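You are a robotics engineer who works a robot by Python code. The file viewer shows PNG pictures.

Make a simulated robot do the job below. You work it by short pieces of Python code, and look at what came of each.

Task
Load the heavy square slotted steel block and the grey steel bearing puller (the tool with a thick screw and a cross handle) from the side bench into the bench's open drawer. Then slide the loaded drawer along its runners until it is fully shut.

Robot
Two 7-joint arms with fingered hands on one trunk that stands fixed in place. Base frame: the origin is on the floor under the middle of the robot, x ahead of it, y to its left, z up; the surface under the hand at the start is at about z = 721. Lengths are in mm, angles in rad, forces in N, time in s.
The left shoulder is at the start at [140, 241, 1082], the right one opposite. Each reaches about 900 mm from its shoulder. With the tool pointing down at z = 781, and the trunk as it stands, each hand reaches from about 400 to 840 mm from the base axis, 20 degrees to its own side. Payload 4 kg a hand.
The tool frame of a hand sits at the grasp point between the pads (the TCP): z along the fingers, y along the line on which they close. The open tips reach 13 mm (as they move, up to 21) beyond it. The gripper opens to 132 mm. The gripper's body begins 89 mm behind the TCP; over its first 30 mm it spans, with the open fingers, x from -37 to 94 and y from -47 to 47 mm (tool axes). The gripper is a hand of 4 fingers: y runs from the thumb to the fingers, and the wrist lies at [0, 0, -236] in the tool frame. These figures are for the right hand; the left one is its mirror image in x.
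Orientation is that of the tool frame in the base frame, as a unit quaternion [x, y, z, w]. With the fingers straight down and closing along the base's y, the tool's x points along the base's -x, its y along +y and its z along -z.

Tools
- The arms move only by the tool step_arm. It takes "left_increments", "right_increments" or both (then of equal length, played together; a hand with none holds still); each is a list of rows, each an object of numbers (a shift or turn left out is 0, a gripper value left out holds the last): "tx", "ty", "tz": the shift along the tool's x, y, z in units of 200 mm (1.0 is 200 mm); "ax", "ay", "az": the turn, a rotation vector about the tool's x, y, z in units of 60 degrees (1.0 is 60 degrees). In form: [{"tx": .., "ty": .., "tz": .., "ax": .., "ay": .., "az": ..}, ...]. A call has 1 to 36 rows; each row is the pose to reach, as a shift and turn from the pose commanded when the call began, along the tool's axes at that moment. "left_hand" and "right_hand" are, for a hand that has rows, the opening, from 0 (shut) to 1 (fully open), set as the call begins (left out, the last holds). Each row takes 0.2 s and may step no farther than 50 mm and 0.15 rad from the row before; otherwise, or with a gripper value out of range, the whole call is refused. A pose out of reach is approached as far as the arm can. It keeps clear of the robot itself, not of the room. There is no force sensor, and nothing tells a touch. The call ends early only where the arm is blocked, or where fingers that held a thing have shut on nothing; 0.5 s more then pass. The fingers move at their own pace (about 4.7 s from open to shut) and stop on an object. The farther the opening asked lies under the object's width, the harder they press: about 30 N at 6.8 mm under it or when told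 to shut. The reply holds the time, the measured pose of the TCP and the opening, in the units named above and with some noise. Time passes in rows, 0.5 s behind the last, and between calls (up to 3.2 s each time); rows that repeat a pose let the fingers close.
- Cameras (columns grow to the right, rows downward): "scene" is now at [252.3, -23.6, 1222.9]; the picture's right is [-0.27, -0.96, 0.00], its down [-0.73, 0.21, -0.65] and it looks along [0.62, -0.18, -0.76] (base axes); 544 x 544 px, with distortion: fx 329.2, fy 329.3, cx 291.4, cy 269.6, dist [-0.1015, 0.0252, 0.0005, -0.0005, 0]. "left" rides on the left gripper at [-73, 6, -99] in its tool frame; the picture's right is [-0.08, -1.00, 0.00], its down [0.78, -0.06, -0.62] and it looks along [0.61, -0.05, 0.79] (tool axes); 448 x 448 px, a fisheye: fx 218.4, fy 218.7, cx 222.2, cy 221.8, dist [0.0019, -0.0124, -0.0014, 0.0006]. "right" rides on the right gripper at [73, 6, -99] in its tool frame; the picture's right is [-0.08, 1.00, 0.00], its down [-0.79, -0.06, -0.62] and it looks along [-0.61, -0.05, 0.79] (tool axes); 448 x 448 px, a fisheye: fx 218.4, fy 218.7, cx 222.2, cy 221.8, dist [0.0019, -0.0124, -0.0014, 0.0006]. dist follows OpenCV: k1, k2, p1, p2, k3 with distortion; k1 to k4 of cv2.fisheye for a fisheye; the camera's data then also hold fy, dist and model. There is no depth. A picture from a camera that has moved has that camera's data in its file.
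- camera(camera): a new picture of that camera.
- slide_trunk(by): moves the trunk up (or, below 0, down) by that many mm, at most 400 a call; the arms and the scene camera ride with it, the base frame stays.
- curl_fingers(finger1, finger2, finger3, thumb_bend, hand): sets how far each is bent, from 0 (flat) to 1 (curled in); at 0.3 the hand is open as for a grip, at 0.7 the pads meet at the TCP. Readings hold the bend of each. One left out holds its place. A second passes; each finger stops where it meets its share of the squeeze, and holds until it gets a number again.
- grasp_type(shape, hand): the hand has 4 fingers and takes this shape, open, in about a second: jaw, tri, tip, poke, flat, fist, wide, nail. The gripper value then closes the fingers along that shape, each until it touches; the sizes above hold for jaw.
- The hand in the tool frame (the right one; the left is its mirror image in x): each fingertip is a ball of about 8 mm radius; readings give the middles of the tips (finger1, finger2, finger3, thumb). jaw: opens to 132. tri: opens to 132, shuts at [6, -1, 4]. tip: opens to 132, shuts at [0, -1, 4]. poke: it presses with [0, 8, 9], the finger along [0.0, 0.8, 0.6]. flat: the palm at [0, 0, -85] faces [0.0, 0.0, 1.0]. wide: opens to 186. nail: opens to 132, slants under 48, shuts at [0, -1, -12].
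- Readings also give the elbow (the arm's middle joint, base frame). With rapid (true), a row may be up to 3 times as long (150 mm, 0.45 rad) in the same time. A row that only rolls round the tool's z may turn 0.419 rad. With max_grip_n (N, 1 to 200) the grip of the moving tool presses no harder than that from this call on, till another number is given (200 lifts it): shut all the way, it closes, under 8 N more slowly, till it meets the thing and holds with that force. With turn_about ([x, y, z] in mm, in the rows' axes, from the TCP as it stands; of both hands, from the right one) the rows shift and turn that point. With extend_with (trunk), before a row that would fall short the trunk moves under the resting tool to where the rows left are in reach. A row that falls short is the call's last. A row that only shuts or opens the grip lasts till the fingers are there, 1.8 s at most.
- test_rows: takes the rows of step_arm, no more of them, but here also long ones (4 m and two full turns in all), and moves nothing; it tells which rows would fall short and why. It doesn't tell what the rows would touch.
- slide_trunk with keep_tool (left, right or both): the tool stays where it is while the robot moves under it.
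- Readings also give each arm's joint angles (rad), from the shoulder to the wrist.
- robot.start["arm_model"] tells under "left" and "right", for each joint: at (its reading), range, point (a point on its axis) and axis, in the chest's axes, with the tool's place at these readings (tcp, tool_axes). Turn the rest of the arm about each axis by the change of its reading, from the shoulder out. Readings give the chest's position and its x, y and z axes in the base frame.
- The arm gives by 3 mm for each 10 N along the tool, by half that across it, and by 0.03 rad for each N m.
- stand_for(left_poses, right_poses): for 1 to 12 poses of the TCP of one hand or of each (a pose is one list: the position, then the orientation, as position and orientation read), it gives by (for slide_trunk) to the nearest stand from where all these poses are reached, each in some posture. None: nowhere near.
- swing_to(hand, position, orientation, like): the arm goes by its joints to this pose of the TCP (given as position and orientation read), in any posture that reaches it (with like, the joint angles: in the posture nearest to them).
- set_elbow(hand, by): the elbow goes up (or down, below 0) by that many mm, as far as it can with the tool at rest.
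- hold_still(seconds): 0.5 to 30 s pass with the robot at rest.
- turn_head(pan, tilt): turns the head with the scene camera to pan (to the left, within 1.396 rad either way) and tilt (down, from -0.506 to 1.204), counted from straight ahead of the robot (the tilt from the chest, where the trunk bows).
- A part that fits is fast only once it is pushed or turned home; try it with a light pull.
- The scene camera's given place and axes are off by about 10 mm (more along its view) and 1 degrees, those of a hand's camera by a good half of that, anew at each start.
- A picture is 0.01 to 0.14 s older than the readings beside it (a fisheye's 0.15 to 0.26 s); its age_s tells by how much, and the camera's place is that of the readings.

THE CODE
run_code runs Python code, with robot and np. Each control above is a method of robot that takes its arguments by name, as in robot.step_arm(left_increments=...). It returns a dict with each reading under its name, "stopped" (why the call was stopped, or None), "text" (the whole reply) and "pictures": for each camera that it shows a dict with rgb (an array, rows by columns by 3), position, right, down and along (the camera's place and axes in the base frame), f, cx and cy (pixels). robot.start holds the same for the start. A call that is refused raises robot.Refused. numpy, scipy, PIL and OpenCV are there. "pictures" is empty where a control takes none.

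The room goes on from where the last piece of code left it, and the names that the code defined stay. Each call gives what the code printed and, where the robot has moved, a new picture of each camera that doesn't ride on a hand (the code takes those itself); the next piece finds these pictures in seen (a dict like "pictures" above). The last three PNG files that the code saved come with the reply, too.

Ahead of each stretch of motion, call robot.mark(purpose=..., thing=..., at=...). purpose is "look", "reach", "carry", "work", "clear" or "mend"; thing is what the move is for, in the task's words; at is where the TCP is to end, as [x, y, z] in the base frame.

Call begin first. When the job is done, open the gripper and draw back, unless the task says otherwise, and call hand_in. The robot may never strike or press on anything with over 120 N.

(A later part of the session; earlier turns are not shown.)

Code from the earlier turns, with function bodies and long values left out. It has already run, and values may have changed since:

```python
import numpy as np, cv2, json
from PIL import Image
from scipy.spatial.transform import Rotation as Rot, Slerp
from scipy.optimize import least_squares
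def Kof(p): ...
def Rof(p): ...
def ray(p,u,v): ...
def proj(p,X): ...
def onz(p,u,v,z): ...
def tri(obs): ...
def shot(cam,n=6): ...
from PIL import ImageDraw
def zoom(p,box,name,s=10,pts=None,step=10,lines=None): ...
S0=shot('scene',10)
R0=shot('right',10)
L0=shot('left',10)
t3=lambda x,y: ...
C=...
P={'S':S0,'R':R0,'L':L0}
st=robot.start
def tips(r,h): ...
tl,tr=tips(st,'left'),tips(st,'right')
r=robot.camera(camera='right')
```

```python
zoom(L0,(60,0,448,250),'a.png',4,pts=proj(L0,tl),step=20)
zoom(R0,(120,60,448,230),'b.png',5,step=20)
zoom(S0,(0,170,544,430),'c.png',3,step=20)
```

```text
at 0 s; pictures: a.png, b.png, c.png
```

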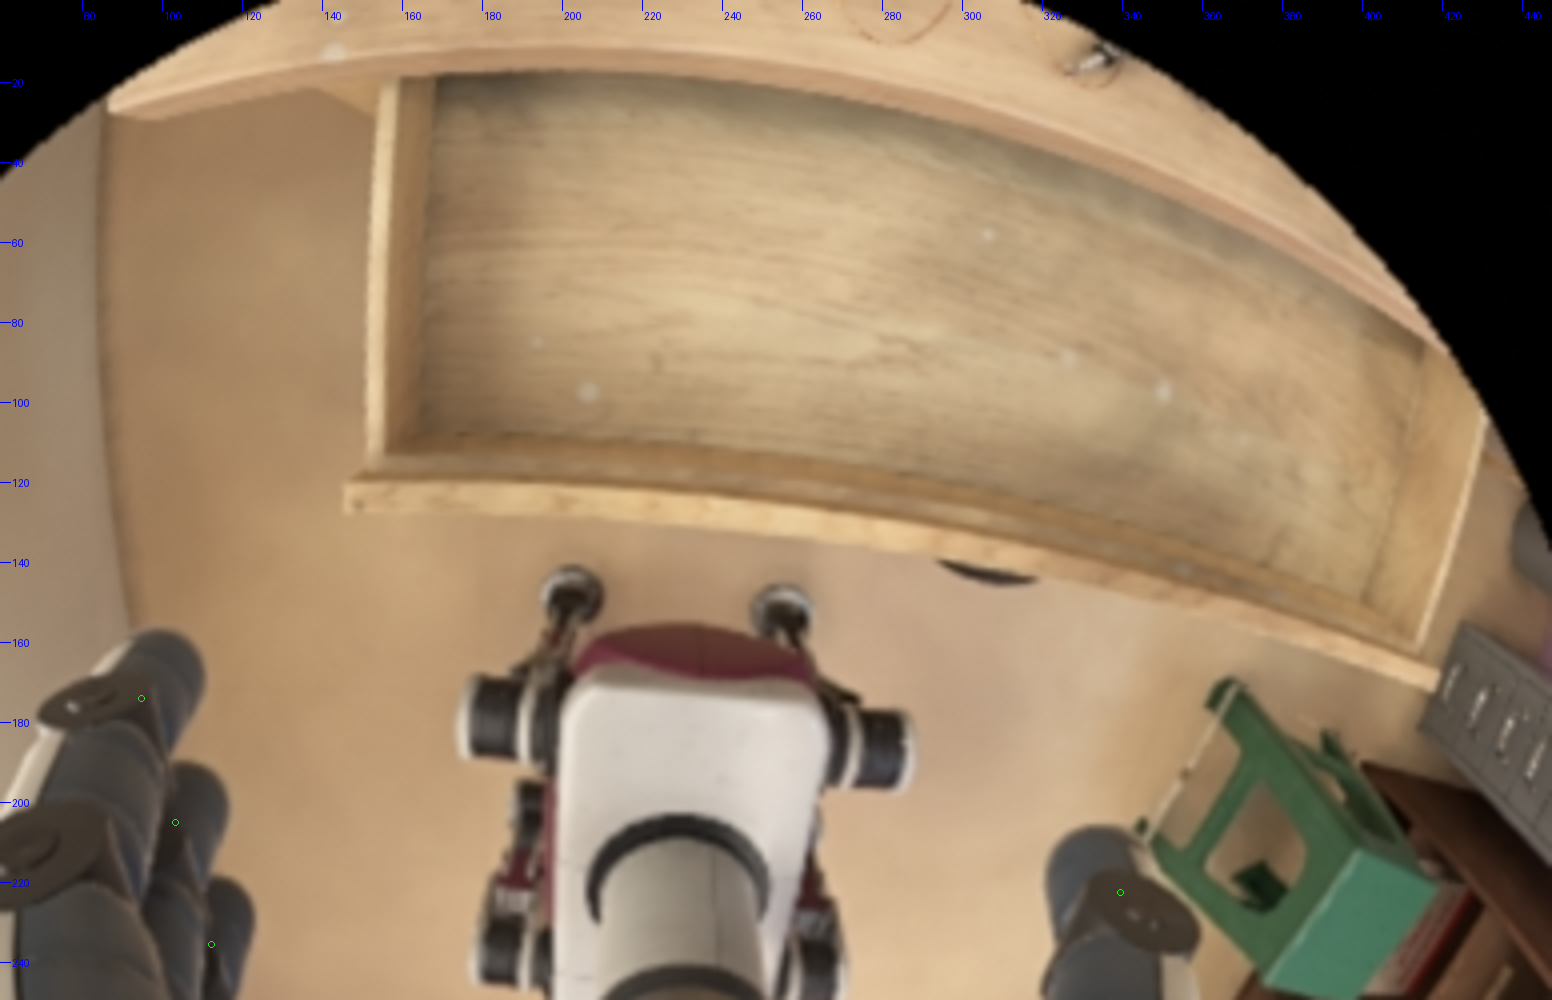

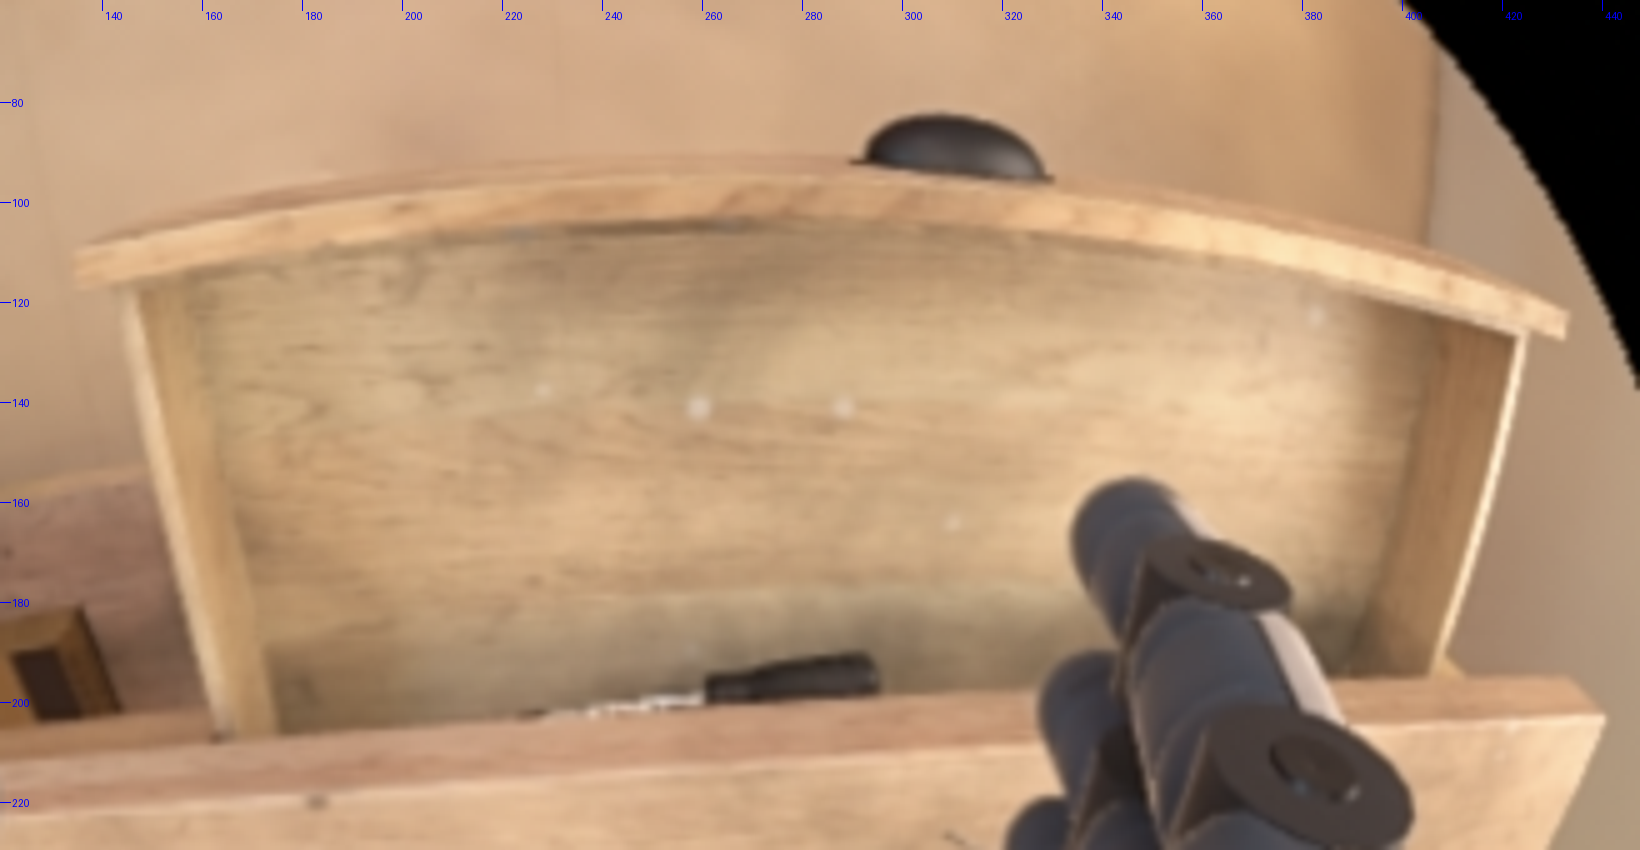

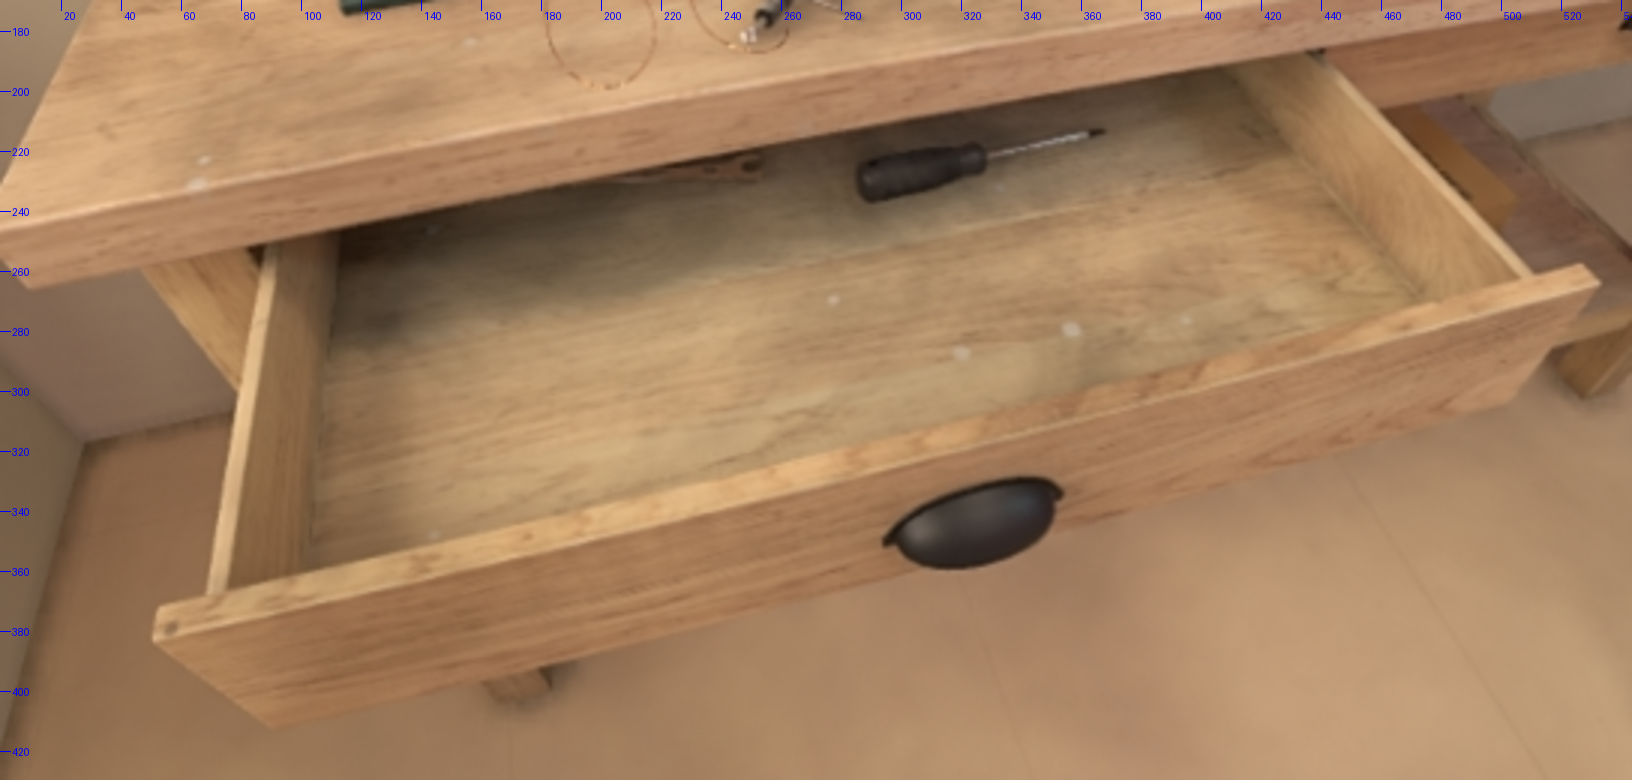

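```python
zl=lambda x,y:(60+x/4-.5,y/4-.5)
zr=lambda x,y:(120+x/5-.5,60+y/5-.5)
zs=lambda x,y:(x/3-.5,170+y/3-.5)
C={
'hNL':dict(S=(331.5,149.0),R=(267.3,246.9)),
'hNR':dict(S=(362.3,144.8),R=(239.2,249.0)),
'hFL':dict(S=(320,133.8),R=(266,265.4)),
'hFR':dict(S=(349.3,130.4),R=(239.8,267.2)),
'A':dict(S=zs(1071,329),R=zr(699,408),L=zl(1164,391)),
'B':dict(S=zs(961,353),R=zr(843,408),L=zl(1069,358)),
'C':dict(S=zs(833,300),R=zr(953,522),L=zl(989,234)),
'D':dict(S=zs(1187,320),R=zr(544,391)),
'E':dict(S=zs(434,535),L=zl(537,342)),
'F':dict(R=zr(1316,317),L=zl(588,392)),
'fL':dict(S=zs(152,640),R=zr(1568,313),L=zl(345,513)),
'fLi':dict(S=zs(159,607),R=zr(1564,340),L=zl(345,483)),
'fR':dict(S=zs(1600,284),R=zr(74,256),L=zl(1434,692)),
'fRi':dict(S=zs(1581,264),R=zr(78,290),L=zl(1440,672)),
'benchL':dict(R=zr(1606,716),L=zl(109,107)),
'benchLb':dict(S=zs(28,289),R=zr(1568,677),L=zl(152,120)),
'knot':dict(S=t3(1297,501),R=zr(317,802)),
'sp1':dict(S=t3(851,352),R=t3(825,872)),
'sp2':dict(S=zs(198,184),L=zl(334,52)),
'barR':dict(S=(287.3,175.8),R=(309,226.7),L=(360.3,26)),
'red':dict(S=t3(1212,298),R=t3(554,879)),
}
planes={'floor':['A','B','C','D','E','F'],'top':['benchL','knot','sp1','sp2'],'front':['fL','fLi','fR','fRi'],'blk':['hNL','hNR','hFL','hFR']}
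P={'S':S0,'R':R0,'L':L0}; camof={'S':'scene','R':'right','L':'left'}
nomr=np.array([[23,74,5],[0,74,5],[-23,74,5],[0,-75.5,4.]]); noml=nomr*[-1,1,1]
def tw(r,h,pts): return np.array(r[h+'_position'])+Rot.from_quat(r[h+'_orientation']).apply(pts)
tl=tw(st,'left',noml); tr=tw(st,'right',nomr)
known=[('S',tl[3],(146,35.5),1.5),('S',tr[0],(505.5,51.5),1.5),('S',tr[1],(487.5,44.8),1.5),('S',tr[2],(471,38.2),1.5),
('R',tr[0],(346.6,168),3),('R',tr[1],(339.3,202),3),('R',tr[2],(331.7,230.5),3),('R',tr[3],(106.5,218),3),
('L',tl[0],(98,169.5),3),('L',tl[1],(104.7,201.5),3),('L',tl[2],(112,229.5),3),('L',tl[3],(333.5,218),3)]
def corr(p,c):
    q=dict(p); R=Rof(p); R2=R@Rot.from_rotvec(c[3:]).as_matrix()
    q['position']=p['position']+R@c[:3]; q['right'],q['down'],q['along']=R2.T
    return q
def bundle(C,planes,P,camof,known,verbose=True):
    names=list(C); X0=np.array([tri([(P[n],*uv) for n,uv in C[k].items()])[0] for k in names])
    cams=['scene','right','left']
    def res(x):
        cc={c:x[6*i:6*i+6] for i,c in enumerate(cams)}; X=x[18:].reshape(-1,3)
        Q={n:corr(P[n],cc[camof[n]]) for n in P}; r=[]
        for k,Xk in zip(names,X):
            for n,uv in C[k].items(): r+=list((proj(Q[n],Xk)[0]-uv)/0.5)
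        for n,Xk,uv,s in known: r+=list((proj(Q[n],Xk)[0]-uv)/s)
        for pl,ks in planes.items():
            z=np.array([X[names.index(k),2] for k in ks]); r+=list((z-z.mean())/0.5)
        for c in cams:
            s=1 if c=='scene' else .55
            r+=list(cc[c][:3]/(np.array([7,7,12])*s))+list(cc[c][3:]/(0.012*s))
        return np.array(r)
    o=least_squares(res,np.r_[np.zeros(18),X0.ravel()],loss='soft_l1',x_scale='jac')
    cc={c:o.x[6*i:6*i+6] for i,c in enumerate(cams)}; X=dict(zip(names,o.x[18:].reshape(-1,3)))
    if verbose:
        print('cost',o.cost)
        for c in cams: print(c,cc[c][:3].round(1),np.degrees(cc[c][3:]).round(2))
        for k in names: print(k,X[k].round(1),{n:(proj(corr(P[n],cc[camof[n]]),X[k])[0]-uv).round(1).tolist() for n,uv in C[k].items()})
        for n,Xk,uv,s in known: print(n,(proj(corr(P[n],cc[camof[n]]),Xk)[0]-uv).round(1))
    return cc,X
cc,X=bundle(C,planes,P,camof,known)
```

```text
cost 10.107373636627376
scene [  8.2  -2.4 -11.6] [0.78 0.18 0.31]
right [-0.7  3.1 -1.9] [-0.09  0.05  0.4 ]
left [ 1.   2.9 -3.9] [-0.07 -0.04 -0.21]
hNL [ 816.1 -278.9  899.5] {'S': [0.1, 0.0], 'R': [0.1, 0.1]}
hNR [ 816.  -347.3  899.6] {'S': [0.0, 0.1], 'R': [0.0, 0.1]}
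hFL [ 885.2 -278.4  899.6] {'S': [-0.0, 0.1], 'R': [-0.0, 0.1]}
hFR [ 884.4 -347.4  899.5] {'S': [0.1, 0.0], 'R': [0.1, 0.1]}
A [ 615.7 -273.8  719.3] {'S': [0.1, 0.2], 'R': [0.1, 0.2], 'L': [0.1, -0.0]}
B [ 617.3 -195.6  719.3] {'S': [0.2, 0.1], 'R': [0.3, 0.0], 'L': [0.1, -0.1]}
C [ 686.2 -125.9  719.3] {'S': [0.2, -0.0], 'R': [0.1, 0.3], 'L': [-0.2, 0.2]}
D [ 601.2 -354.   719.4] {'S': [-0.1, 0.0], 'R': [-0.2, -0.0]}
E [574.  144.7 719.3] {'S': [0.0, 0.0], 'L': [-0.1, -0.0]}
F [542.6 111.1 719.3] {'R': [0.1, -0.1], 'L': [0.0, -0.1]}
fL [484.9 234.6 825.5] {'S': [0.1, 0.1], 'R': [0.0, 0.0], 'L': [-0.1, -0.2]}
fLi [501.4 234.3 825.4] {'S': [0.0, -0.2], 'R': [-0.1, -0.2], 'L': [-0.2, 0.2]}
fR [ 483.1 -541.2  825.4] {'S': [-0.2, -0.2], 'R': [-0.4, -0.5], 'L': [-0.1, -0.2]}
fRi [ 499.4 -541.7  825.3] {'S': [-0.1, -0.0], 'R': [0.1, 0.0], 'L': [0.2, 0.3]}
benchL [731.1 347.1 878.2] {'R': [-0.1, 0.3], 'L': [0.0, 0.2]}
benchLb [729.3 348.1 831.9] {'S': [0.1, 0.0], 'R': [0.1, 0.0], 'L': [-0.1, -0.0]}
knot [ 733.7 -470.6  878.3] {'S': [0.1, 0.2], 'R': [0.1, 0.2]}
sp1 [1040.7 -237.   878.2] {'S': [-0.0, -0.2], 'R': [-0.0, -0.2]}
sp2 [733.3 226.8 878.3] {'S': [-0.1, 0.0], 'L': [0.1, -0.0]}
barR [ 776.6 -173.9  879.8] {'S': [-0.2, -0.3], 'R': [-0.2, -0.7], 'L': [0.0, -0.0]}
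red [ 934.3 -502.5  938. ] {'S': [-0.1, -0.1], 'R': [-0.1, -0.1]}
S [-1.8 -2.1]
S [0.2 0.8]
S [0.2 0.1]
S [0.4 0. ]
R [-1.   0.8]
R [-0.9 -0.5]
R [-0.7 -1.4]
R [2.1 0.8]
L [ 0.5 -0.4]
L [0.9 0.3]
L [ 1.  -0.1]
L [1.2 0.1]
at 0 s; pictures: none, as the robot has not moved
```

```python
S=corr(S0,cc['scene']); R=corr(R0,cc['right']); L=corr(L0,cc['left'])
print('drum ctr',tri([(S,274,151.7),(R,310.8,249)]))
print('shaft root',tri([(S,270.5,155),(R,314,244.7)]))
print('shaft end',tri([(S,254,176),(L,335.5,13.2)]))
print('screw head',tri([(S,248.8,181.3),(L,327,16.5)]))
print('peg R',tri([(S,290.5,155.5),(R,309.7,238.5)]))
for z in (880,890,900,910): print(z,'barL',onz(S,221.5,150.5,z).round(1),'barmid',onz(S,261,166,z).round(1),'pegL',onz(S,251.5,159,z).round(1))
for uv in [(237.5,115),(241,129),(250,147),(255,156),(259,163),(262,175),(261,183),(253,187),(243,185),(232,175),(228,160),(226.5,139)]:
    print('wire',onz(S,*uv,879).round(0))
for uv in [(329.5,151.3),(365.8,146.3),(317,133.5),(350.5,128.8)]: print('blk',onz(S,*uv,899.5).round(1))
for uv in [(329,160.8),(364.3,155.3),(317,143.5)]: print('blkb',onz(S,*uv,878.3).round(1))
print('handle ends',tri([(S,*zs(883,545)),(R,*zr(1053,179))]),tri([(S,*zs(1064,495)),(R,*zr(849,161))]))
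def onx(p,u,v,x):
    o,d=ray(p,u,v); return o+d*(x-o[0])/d[0]
print(onx(S,*zs(272,728),484.9),onx(S,*zs(1508,402),483.1),onx(S,*zs(985,483),484))
def ortho(p,z,xr,yr,name,s=4,step=20,pts=None):
    # up = +x, left = +y
    xs=np.arange(xr[1],xr[0],-1/s); ys=np.arange(yr[1],yr[0],-1/s)
    G=np.stack(np.meshgrid(xs,ys,indexing='ij'),-1); G=np.concatenate([G,np.full(G.shape[:2]+(1,),z)],-1)
    uv=proj(p,G.reshape(-1,3)).reshape(len(xs),len(ys),2).astype(np.float32)
    im=Image.fromarray(cv2.remap(p['rgb'],uv[...,0],uv[...,1],cv2.INTER_CUBIC)); d=ImageDraw.Draw(im)
    for x in range(int(np.ceil(xr[0]/step))*step,xr[1],step):
        a=(xr[1]-x)*s; d.line([0,a,10,a],fill=(0,0,255)); d.text((12,a-5),str(x),fill=(0,0,255))
    for y in range(int(np.ceil(yr[0]/step))*step,yr[1],step):
        a=(yr[1]-y)*s; d.line([a,0,a,10],fill=(0,0,255)); d.text((a-8,12),str(y),fill=(0,0,255))
    if pts is not None:
        for q in pts:
            a=(yr[1]-q[1])*s; b=(xr[1]-q[0])*s; d.ellipse([a-3,b-3,a+3,b+3],outline=(0,255,0))
    im.save(name)
ortho(S,878.5,(700,1150),(-650,250),'a.png',s=1.6,step=50)
```

```text
drum ctr (array([ 836.40920982, -163.47047222,  900.32682831]), [np.float64(0.14932326145936875), np.float64(0.1493232614595379)])
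shaft root (array([ 826.68671429, -154.81353083,  897.89662954]), [np.float64(1.6319342346136179), np.float64(1.631934234613643)])
shaft end (array([ 775.43258278, -110.20394907,  891.51869163]), [np.float64(0.71006135752806), np.float64(0.7100613575280799)])
screw head (array([761.18754122, -96.08610737, 890.33934153]), [np.float64(1.0726013962676786), np.float64(1.0726013962677976)])
peg R (array([ 782.0814353 , -182.56085422,  917.87474429]), [np.float64(0.24800555649781908), np.float64(0.248005556497684)])
880 barL [910.7 -65.  880. ] barmid [ 824.2 -132.9  880. ] pegL [ 856.5 -119.9  880. ]
890 barL [891.8 -64.  890. ] barmid [ 807.8 -130.   890. ] pegL [ 839.1 -117.4  890. ]
900 barL [873. -63. 900.] barmid [ 791.4 -127.1  900. ] pegL [ 821.8 -114.8  900. ]
910 barL [854.1 -62.  910. ] barmid [ 774.9 -124.2  910. ] pegL [ 804.5 -112.3  910. ]
wire [1083. -128.  879.]
wire [1002. -123.  879.]
wire [ 909. -127.  879.]
wire [ 868. -130.  879.]
wire [ 838. -132.  879.]
wire [ 793. -128.  879.]
wire [ 767. -120.  879.]
wire [ 759. -103.  879.]
wire [770. -87. 879.]
wire [810. -72. 879.]
wire [869. -73. 879.]
wire [962. -83. 879.]
blk [ 808.7 -271.5  899.5]
blk [ 808.9 -351.9  899.5]
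blk [ 888.9 -272.9  899.5]
blk [ 891.4 -353.1  899.5]
blkb [ 808.  -272.   878.3]
blkb [ 809.7 -352.4  878.3]
blkb [ 884.3 -272.4  878.3]
handle ends (array([ 481.81117481, -100.8942617 ,  754.07291059]), [np.float64(1.0286616729934333), np.float64(1.0286616729933757)]) (array([ 481.57201056, -206.00174837,  754.41451015]), [np.float64(0.09331691758874508), np.float64(0.09331691758884278)])
[484.9        236.03998876 708.76331607] [ 483.1        -544.25904519  704.74924157] [ 484.         -157.34962352  786.63999403]
at 0 s; pictures: a.png
```

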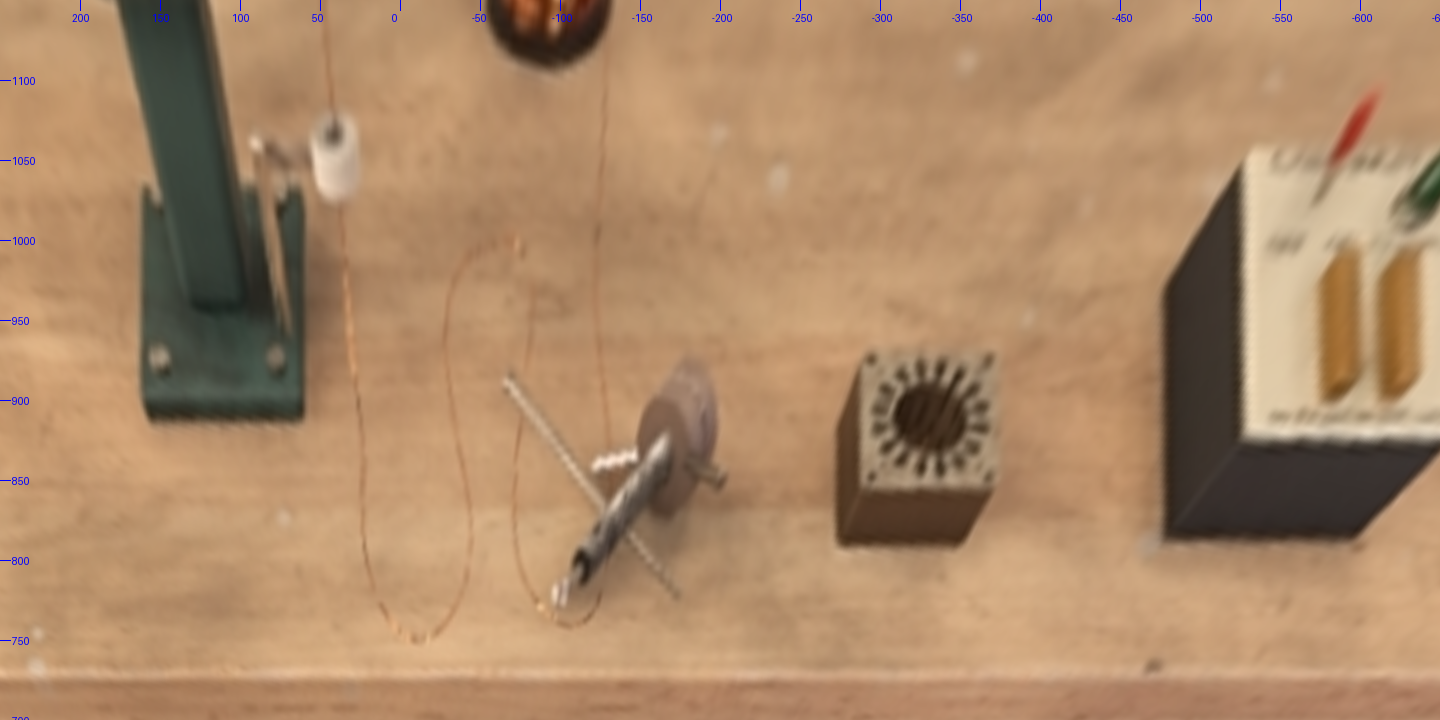

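```python
def Rt(yaw=0,lean=0,az=0):
    # tool down, yawed (deg) about base z; then fingers leaned outward by lean toward azimuth az
    R0_=Rot.from_euler('z',yaw,degrees=True)*Rot.from_quat([0,1,0,0])
    a=np.radians(az); ax=np.array([np.sin(a),-np.cos(a),0])
    return Rot.from_rotvec(ax*np.radians(lean))*R0_
def pose(p,R_): return list(map(float,p))+list(map(float,R_.as_quat()))
print(Rt(0,20).apply([0,0,1]))
for lean in (0,5,10,15,20):
    print(lean,'blk',robot.stand_for(right_poses=[pose([850,-313,897],Rt(0,lean))])['text'])
    print(lean,'pul R',robot.stand_for(right_poses=[pose([830,-158,905],Rt(-42,lean))])['text'])
    print(lean,'pul L',robot.stand_for(left_poses=[pose([830,-158,905],Rt(-42,lean,-30))])['text'])
def plane(p,a,b):
    o,d1=ray(p,*a); _,d2=ray(p,*b); n=np.cross(d1,d2); return n/np.linalg.norm(n)
d=np.cross(plane(S,(221.5,150.5),(287.3,175.8)),plane(R,(309,226.7),(320,232.7))); print(d/np.linalg.norm(d))
print(proj(R,[[776.6,-173.9,880],[824.2,-132.9,880],[799,-128.5,895]]))
```

```text
[ 0.34202014  0.         -0.93969262]
0 blk by: None
0 pul R by: None
0 pul L by: None
5 blk by: None
5 pul R by: None
5 pul L by: None
10 blk by: None
10 pul R by: None
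10 pul L by: None
15 blk by: None
15 pul R by: None
15 pul L by: None
20 blk by: None
20 pul R by: 0.0
20 pul L by: None
[-0.37743474 -0.85946368 -0.34476833]
[[308.76802514 226.08882588]
 [319.98751344 239.01409922]
 [325.50690796 235.50120495]]
at 0 s; pictures: scene
```

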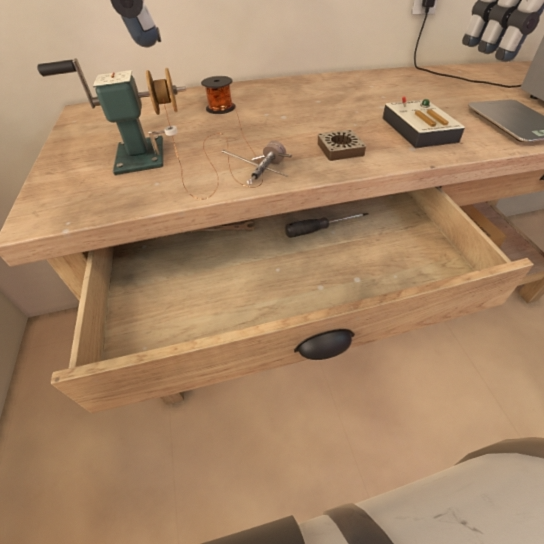

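```python
AM=st['arm_model']
def fk(h,q,chest=None):
    m=AM[h]; T=np.eye(4); pts=[]
    for i in range(7):
        a=np.array(m['axis'][i]); a/=np.linalg.norm(a); p=np.array(m['point'][i])
        pts.append((T@np.r_[p,1])[:3])
        Ri=Rot.from_rotvec(a*(q[i]-m['at'][i])).as_matrix(); Ti=np.eye(4); Ti[:3,:3]=Ri; Ti[:3,3]=p-Ri@p; T=T@Ti
    pos=(T@np.r_[m['tcp'],1])[:3]; Rm=T[:3,:3]@np.array(m['tool_axes']).T
    cp,ca=chest or (np.array(st['chest position']),np.array(st['chest axes']).T)
    return cp+ca@pos, Rot.from_matrix(ca@Rm), np.array(pts)@ca.T+cp
for h in ('left','right'):
    p_,R_,pts=fk(h,st[h+'_joint angles']); print(p_.round(1),R_.as_quat().round(3)); print(pts.round(0))
for e in (0.035,0.2,0.4,0.6):
    q=list(st['right_joint angles']); q[3]=e; pts=fk('right',q)[2]; print(e,np.linalg.norm(pts[5]-pts[1]))
for lean in (20,22,25,28,30,35,40,45):
    print(lean,[robot.stand_for(right_poses=[pose([850,-313,895],Rt(y,lean,-6))])['by'] for y in (0,90,180,-90)])
cur={'left':(np.array(st['left_position']),Rot.from_quat(st['left_orientation'])),'right':(np.array(st['right_position']),Rot.from_quat(st['right_orientation']))}
def row(p0,R0_,p,R_):
    t=R0_.inv().apply(np.array(p,float)-p0)/200; a=(R0_.inv()*R_).as_rotvec()/np.radians(60)
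    return dict(zip(('tx','ty','tz','ax','ay','az'),map(float,np.r_[t,a])))
for lean in (0,15,25):
    print(robot.test_rows(right_increments=[row(*cur['right'],[800,-313,980],Rt(0,lean)),row(*cur['right'],[850,-313,895],Rt(0,lean))])['text'])
```

```text
[ 526.1   71.  1183.6] [ 0.  1.  0. -0.]
[[ 140.  170. 1080.]
 [ 140.  242. 1080.]
 [ 191.  270. 1165.]
 [ 325.  311. 1363.]
 [ 398.  243. 1398.]
 [ 526.   71. 1420.]
 [ 526.   71. 1365.]]
[ 514.3 -364.8 1164.1] [-0.  1. -0. -0.]
[[ 140. -170. 1080.]
 [ 140. -241. 1080.]
 [ 170. -325. 1131.]
 [ 265. -505. 1262.]
 [ 351. -477. 1317.]
 [ 515. -365. 1400.]
 [ 514. -365. 1345.]]
0.035 660.9426609382768
0.2 662.7715719423584
0.4 658.9546461822565
0.6 648.5642428744993
20 [None, None, None, None]
22 [0.0, 0.0, 0.0, 0.0]
25 [0.0, 0.0, 0.0, 0.0]
28 [0.0, 0.0, 0.0, 0.0]
30 [0.0, 0.0, 0.0, 0.0]
35 [0.0, 0.0, 0.0, 0.0]
40 [0.0, 0.0, 0.0, 0.0]
45 [0.0, 0.0, 0.0, 0.0]
right hand would fall short: row 1, 2 (row 1: the arm is stretched; short by 23.0 mm and 0.0 rad; no clear posture reaches the last pose from here; it does with the tool turned by [0.0, -0.524, 0.0] rad about the base axes; with extend_with the robot looks for a place from which the rows are in reach)
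right fingertips at the last pose, as now bent (base frame): [[827.0, -239.0, 891.0], [850.0, -239.0, 891.0], [873.0, -239.0, 891.0], [850.0, -388.0, 891.0]]
every row is in reach
right fingertips at the last pose, as now bent (base frame): [[829.0, -239.0, 885.0], [851.0, -239.0, 891.0], [874.0, -239.0, 897.0], [851.0, -388.0, 892.0]]
every row is in reach
right fingertips at the last pose, as now bent (base frame): [[831.0, -239.0, 881.0], [852.0, -239.0, 891.0], [873.0, -239.0, 901.0], [852.0, -388.0, 892.0]]
at 0 s; pictures: scene
```

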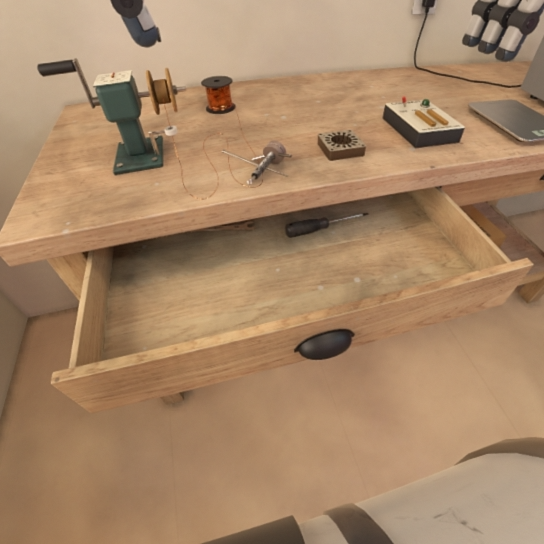

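```python
from scipy.interpolate import PchipInterpolator, CubicSpline
def path(h,wps,vmax=42,wmax=0.12,acc=12,vend=None,start=None,blend=25):
    """wps: list of (pos,Rot). polyline with rounded corners, trapezoid speed; returns list of poses"""
    p0,R0_=start or cur[h]
    ps=np.array([p0]+[np.array(w[0],float) for w in wps]); Rs=Rot.concatenate([R0_]+[w[1] for w in wps])
    seg=[max(np.linalg.norm(ps[i+1]-ps[i]),(Rs[i].inv()*Rs[i+1]).magnitude()*vmax/wmax,1e-3) for i in range(len(wps))]
    s=np.r_[0,np.cumsum(seg)]; Ltot=s[-1]; sl=Slerp(s,Rs)
    def at(u):
        b=min(blend,u,Ltot-u); us=np.clip(u+np.linspace(-b,b,15),0,Ltot)
        return np.array([np.interp(us,s,ps[:,k]).mean() for k in range(3)]), sl(us).mean()
    dec=vend or acc
    for n in range(1,200):
        v=np.array([min(vmax,acc*(i+1),dec*(n-i)) for i in range(n)],float)
        if v.sum()>=Ltot: break
    u=np.minimum(np.cumsum(v)*Ltot/v.sum(),Ltot)
    return [at(x) for x in u]
def rows_of(h,poses): return [row(*cur[h],p,R_) for p,R_ in poses]
last=st
def show(r,hs=('right',)):
    print('t',r['time'],'stopped',r['stopped'],'chest',r.get('chest position'))
    for h in hs:
        e=np.array(r[h+'_position'])-cur[h][0]; a=(Rot.from_quat(r[h+'_orientation'])*cur[h][1].inv()).as_rotvec()
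        print(h,r[h+'_position'],'err',e.round(1),a.round(3),'grip',r[h+'_grip_width'],r[h+'_bend'])
        print('  q',r[h+'_joint angles'],'elbow',r[h+'_elbow']); print('  tips',r[h+'_fingertips'],tips(r,h).round(1).tolist())
def go(right=None,left=None,**kw):
    global last
    a=dict(kw)
    if right and left:
        n=max(len(right),len(left)); right=right+[right[-1]]*(n-len(right)); left=left+[left[-1]]*(n-len(left))
    if right: a['right_increments']=rows_of('right',right)
    if left: a['left_increments']=rows_of('left',left)
    r=robot.step_arm(**a); last=r
    if right: cur['right']=right[-1]
    if left: cur['left']=left[-1]
    show(r,[h for h,v in (('right',right),('left',left)) if v])
    if r['stopped'] or 'short' in r['text']: print(r['text'])
    return r
def test(right=None,left=None):
    a={}
    if right and left:
        n=max(len(right),len(left)); right=right+[right[-1]]*(n-len(right)); left=left+[left[-1]]*(n-len(left))
    if right: a['right_increments']=rows_of('right',right)
    if left: a['left_increments']=rows_of('left',left)
    t=robot.test_rows(**a)['text']; print(t); return t.startswith('every row')
RB=Rt(0,16)
pre=np.array([825,-313,975.])
pp=path('right',[([740,-322,1050],Rt(0,13)),(pre,RB)],blend=60)
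print(len(pp))
if test(right=pp+[(np.array([848,-313,905.]),RB)]):
    robot.mark(purpose='reach',thing='square slotted steel block',at=[848,-313,905])
    r=go(right=pp,right_hand=0.80)
    R1=shot('right',8); st1=r
    Image.fromarray(R1['rgb']).resize((1344,1344),Image.LANCZOS).save('a.png')
```

```text
12
every row is in reach
right fingertips at the last pose, as now bent (base frame): [[827.0, -239.0, 894.0], [849.0, -239.0, 901.0], [871.0, -239.0, 907.0], [849.0, -388.0, 902.0]]
t 3.0 stopped None chest [120.8, 0.3, 1087.5]
right [822.7, -311.9, 976.5] err [-2.3  1.1  1.5] [0.002 0.002 0.   ] grip 104.2 [0.38, 0.38, 0.38, 0.39]
  q [2.295, 0.442, 1.079, 0.768, 1.965, 1.323, 1.826] elbow [446.8, -366.8, 1184.8]
  tips [[23.0, 61.1, 5.5], [0.9, 60.0, 4.7], [-23.1, 60.7, 4.7], [-0.1, -61.9, 3.8]] [[802.1, -250.8, 965.0], [823.1, -251.9, 971.9], [846.2, -251.2, 978.4], [823.9, -373.8, 972.7]]
at 3 s; pictures: scene, a.png
```

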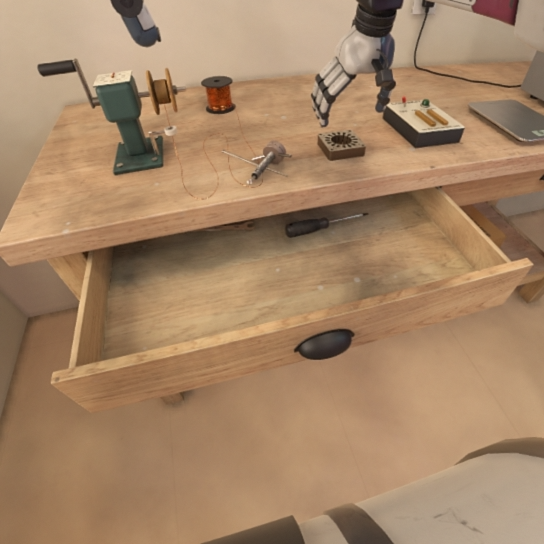

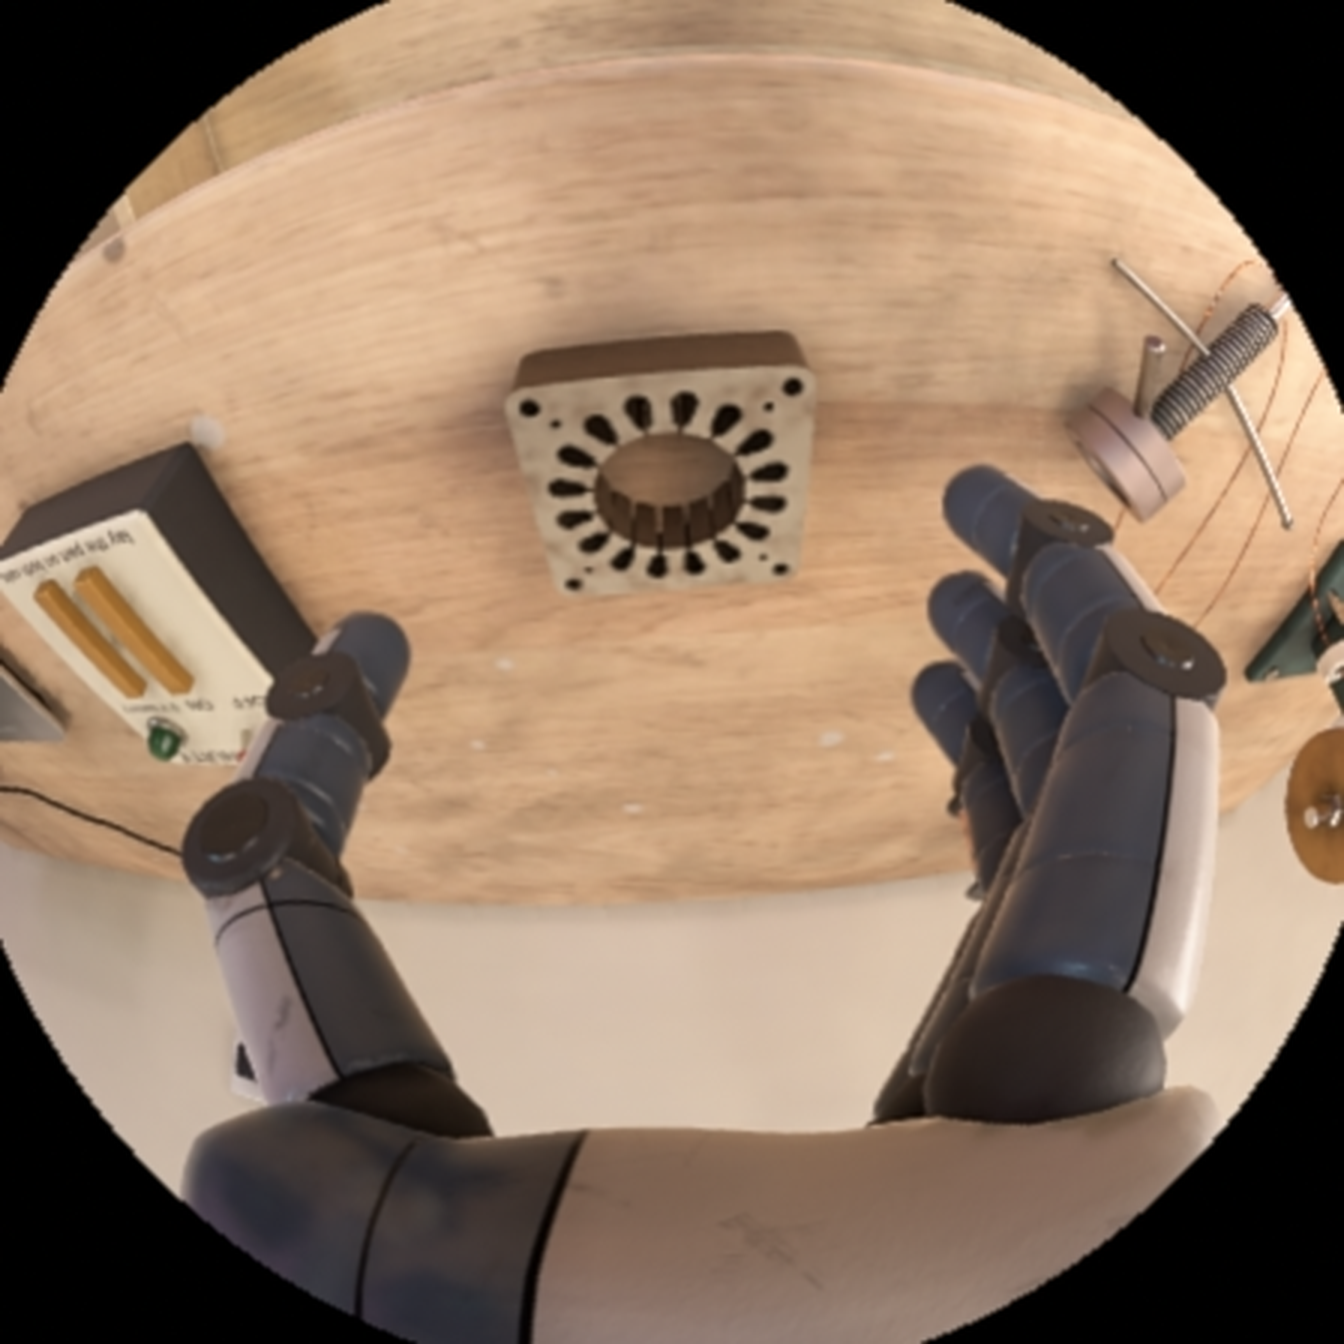

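```python
S1=shot('scene',8)
P['R1']=R1; camof['R1']='right'
for k,uv in {'hNL':(793,386),'hNR':(529,408),'hFL':(781,569),'hFR':(574,584),'knot':(114,250),'sp1':(831,738),'barR':(1116,262)}.items(): C[k]['R1']=t3(*uv)
C['barL']=dict(S=(222,150.3),R1=t3(1287,524))
C['pegR']=dict(S=(290,155.5),R1=t3(1156,344),R=(309.7,238.8))
C['sp4']=dict(R=(189.5,244.3),R1=t3(207,432)); planes['top'].append('sp4')
cc,X=bundle(C,planes,P,camof,known)
S=corr(S0,cc['scene']); R=corr(R0,cc['right']); L=corr(L0,cc['left']); Rc1=corr(R1,cc['right'])
zoom(R1,(340,70,448,190),'a.png',11)
zoom(S1,(290,60,410,170),'b.png',10,pts=proj(corr(S1,cc['scene']),tips(st1,'right')))
```

```text
cost 13.255811739046322
scene [  8.1  -2.3 -10.7] [0.93 0.18 0.38]
right [-0.4  2.6 -1.1] [-0.18  0.16  0.46]
left [ 1.3  3.1 -3.4] [-0.04 -0.03 -0.13]
hNL [ 813.1 -277.3  902.7] {'S': [-0.0, 0.1], 'R': [0.6, -0.0], 'R1': [-0.1, 0.0]}
hNR [ 813.3 -346.2  902.6] {'S': [0.3, 0.1], 'R': [0.0, 0.1], 'R1': [0.1, 0.0]}
hFL [ 882.2 -277.5  902.6] {'S': [0.0, 0.1], 'R': [0.1, 0.1], 'R1': [-0.0, 0.0]}
hFR [ 882.1 -346.3  902.6] {'S': [0.2, -0.1], 'R': [0.1, 0.3], 'R1': [0.0, -0.1]}
A [ 615.4 -272.8  722.4] {'S': [0.1, 0.1], 'R': [0.1, 0.1], 'L': [0.1, -0.1]}
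B [ 617.  -195.   722.4] {'S': [0.2, 0.0], 'R': [0.3, -0.0], 'L': [0.1, -0.2]}
C [ 685.6 -125.8  722.4] {'S': [0.2, 0.0], 'R': [0.1, 0.2], 'L': [-0.1, 0.1]}
D [ 600.9 -352.6  722.4] {'S': [-0.2, -0.0], 'R': [-0.2, -0.1]}
E [574.  143.5 722.4] {'S': [0.0, 0.0], 'L': [-0.0, -0.1]}
F [542.8 110.1 722.4] {'R': [0.1, -0.2], 'L': [0.0, -0.1]}
fL [485.4 233.  827.6] {'S': [0.0, 0.1], 'R': [-0.1, 0.0], 'L': [-0.1, -0.1]}
fLi [501.8 232.7 827.5] {'S': [0.0, -0.2], 'R': [-0.2, -0.2], 'L': [-0.2, 0.2]}
fR [ 483.  -538.6  827.6] {'S': [-0.3, -0.2], 'R': [-0.5, -0.8], 'L': [-0.2, -0.3]}
fRi [ 499.4 -539.2  827.5] {'S': [-0.1, -0.1], 'R': [-0.0, -0.2], 'L': [0.2, 0.2]}
benchL [729.9 344.1 881.1] {'R': [-0.2, 0.3], 'L': [0.0, 0.2]}
benchLb [728.3 345.3 835. ] {'S': [0.1, -0.0], 'R': [0.0, -0.0], 'L': [-0.1, 0.0]}
knot [ 731.7 -468.6  881.2] {'S': [0.2, 0.2], 'R': [-0.0, 0.2], 'R1': [0.1, -0.0]}
sp1 [1038.6 -236.5  881.1] {'S': [-0.1, -0.2], 'R': [-0.1, 0.1], 'R1': [-0.0, -0.2]}
sp2 [732.  224.8 881.1] {'S': [-0.1, -0.0], 'L': [0.1, 0.0]}
barR [ 774.3 -173.5  882.2] {'S': [-0.1, -0.0], 'R': [-0.1, -1.0], 'L': [0.1, 0.3], 'R1': [0.0, 0.3]}
red [ 930.1 -499.8  941.1] {'S': [-0.0, -0.0], 'R': [-0.0, -0.0]}
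barL [849.9 -63.4 913.6] {'S': [0.1, 0.2], 'R1': [0.1, 0.1]}
pegR [ 783.9 -181.7  918.8] {'S': [-0.2, -0.0], 'R1': [-0.0, -0.2], 'R': [-0.1, 0.4]}
sp4 [ 808.  -466.5  881. ] {'R': [0.2, 0.1], 'R1': [-0.1, 0.0]}
S [-2.2 -1.8]
S [0.4 0.9]
S [0.3 0.2]
S [0.4 0.2]
R [-1.2  0.9]
R [-1.2 -0.2]
R [-1. -1.]
R [0.7 1.4]
L [-0.4 -0.7]
L [0.1 0.1]
L [ 0.3 -0.2]
L [ 1.2 -0.3]
at 3 s; pictures: a.png, b.png
```

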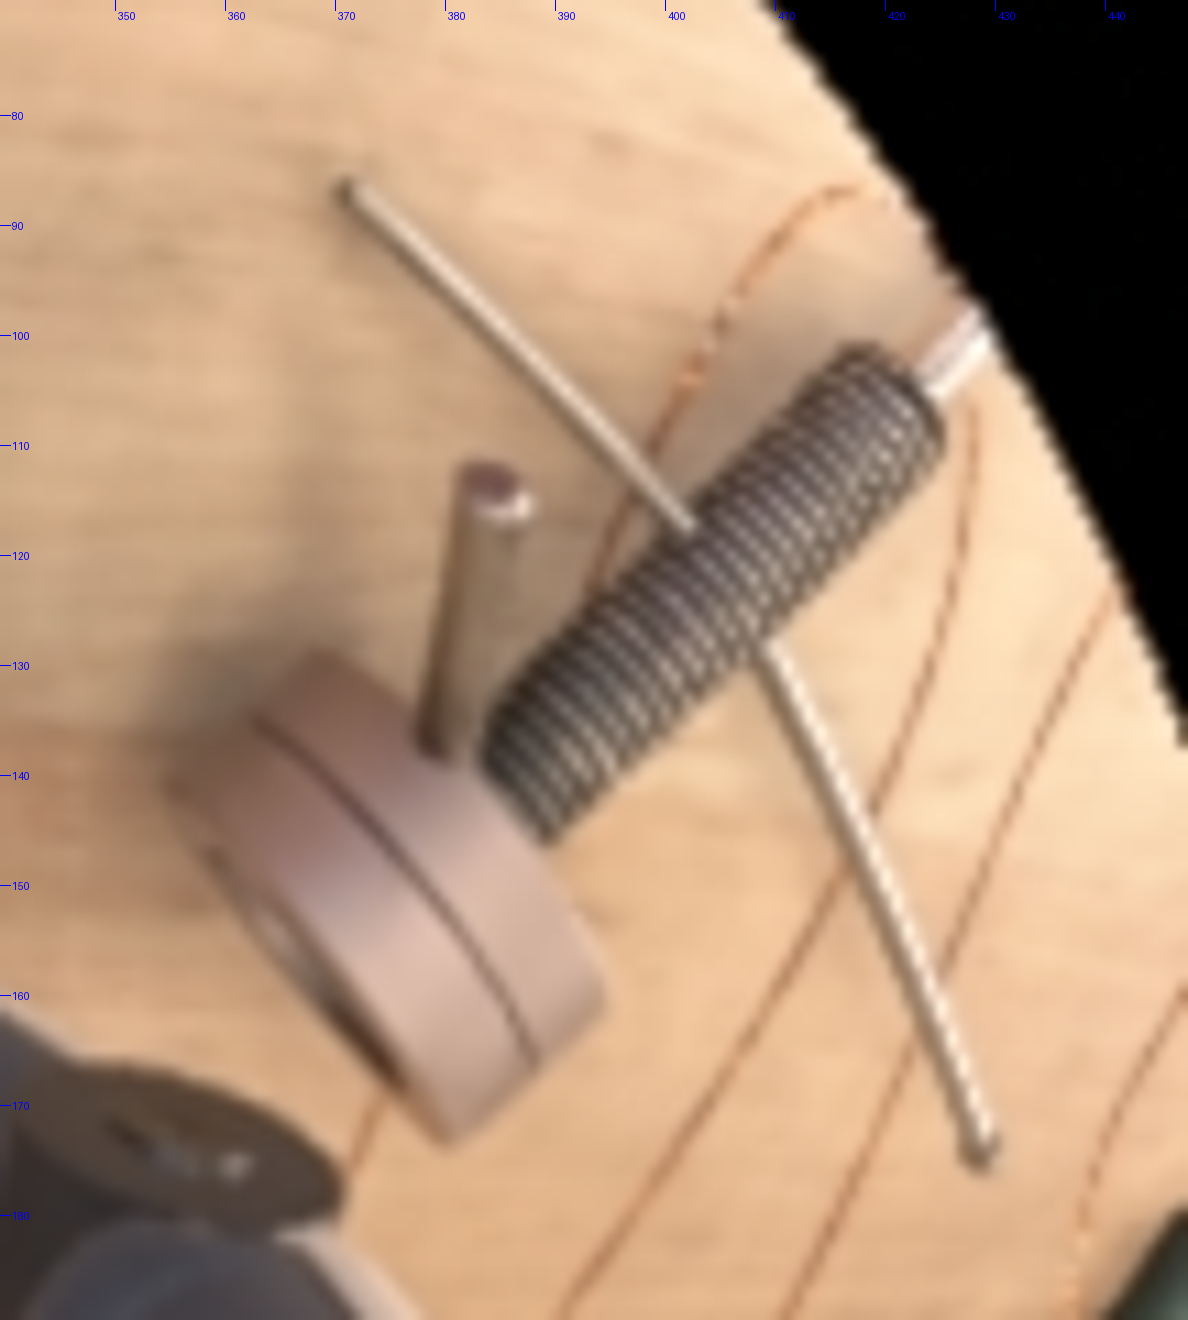

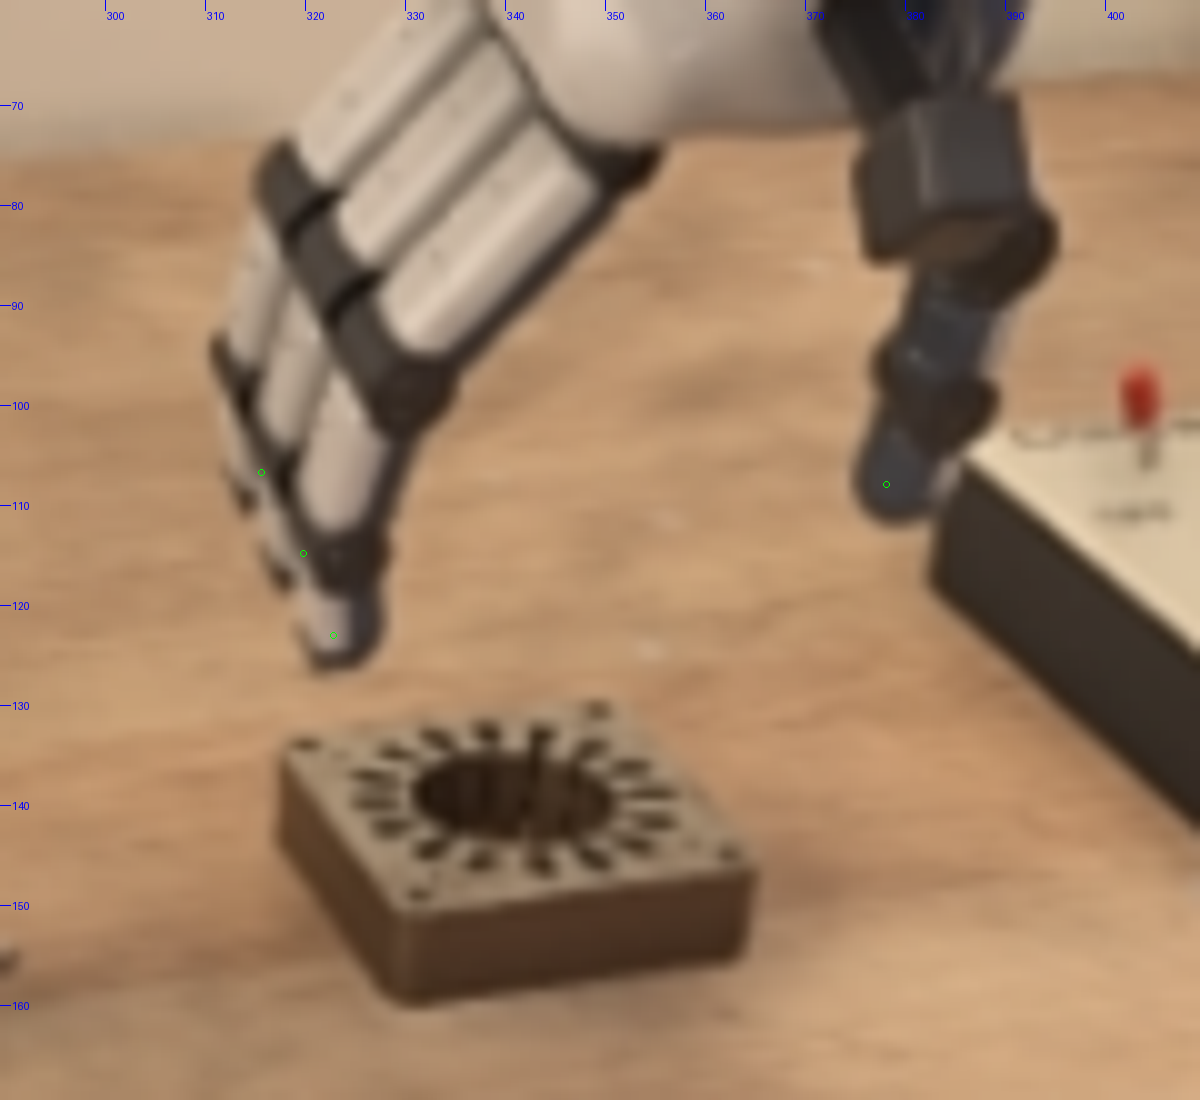

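```python
RB=Rt(0,14)
g=np.array([848,-312.3,898.7])
pp=path('right',[([846,-312.3,925],RB),(g,RB)],vmax=28,acc=10,vend=6,blend=15)
if test(right=pp):
    robot.mark(purpose='reach',thing='square slotted steel block',at=g.tolist())
    r=go(right=pp)
    if not r['stopped'] and np.linalg.norm(np.array(r['right_position'])-[846.5,-311.3,899.7])<3.5:
        r=go(right=[cur['right']],right_hand=0.0)
    R2=shot('right',4)
    Image.fromarray(R2['rgb']).resize((1344,1344),Image.LANCZOS).save('a.png')
    zoom(shot('scene',4),(290,70,410,180),'b.png',9)
```

```text
every row is in reach
right fingertips at the last pose, as now bent (base frame): [[827.0, -251.0, 889.0], [849.0, -251.0, 894.0], [872.0, -251.0, 900.0], [849.0, -374.0, 895.0]]
t 4.6 stopped None chest [120.9, 0.3, 1087.5]
right [848.3, -310.2, 897.1] err [ 0.3  2.1 -1.6] [ 0.004 -0.006  0.   ] grip 104.2 [0.38, 0.38, 0.38, 0.39]
  q [2.105, 0.316, 1.1, 0.485, 1.99, 1.285, 1.695] elbow [470.7, -322.4, 1125.7]
  tips [[23.0, 61.1, 5.5], [0.9, 60.0, 4.7], [-23.1, 60.7, 4.7], [-0.1, -61.9, 3.8]] [[827.4, -249.1, 886.3], [848.6, -250.2, 892.6], [871.8, -249.5, 898.5], [849.4, -372.1, 893.2]]
t 7.1 stopped None chest [120.8, 0.5, 1087.4]
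right [847.8, -309.2, 899.8] err [-0.2  3.1  1.1] [ 0.004 -0.     0.   ] grip 74.3 [0.47, 0.47, 0.47, 0.48]
  q [2.103, 0.309, 1.101, 0.469, 1.991, 1.295, 1.688] elbow [472.1, -317.2, 1128.3]
  tips [[23.3, 45.7, 5.2], [-0.5, 46.1, 4.9], [-23.0, 45.6, 5.0], [-0.3, -46.9, 4.2]] [[826.4, -263.5, 889.3], [849.4, -263.1, 895.3], [871.3, -263.6, 900.7], [849.1, -356.1, 895.6]]
at 7 s; pictures: scene, a.png, b.png
```

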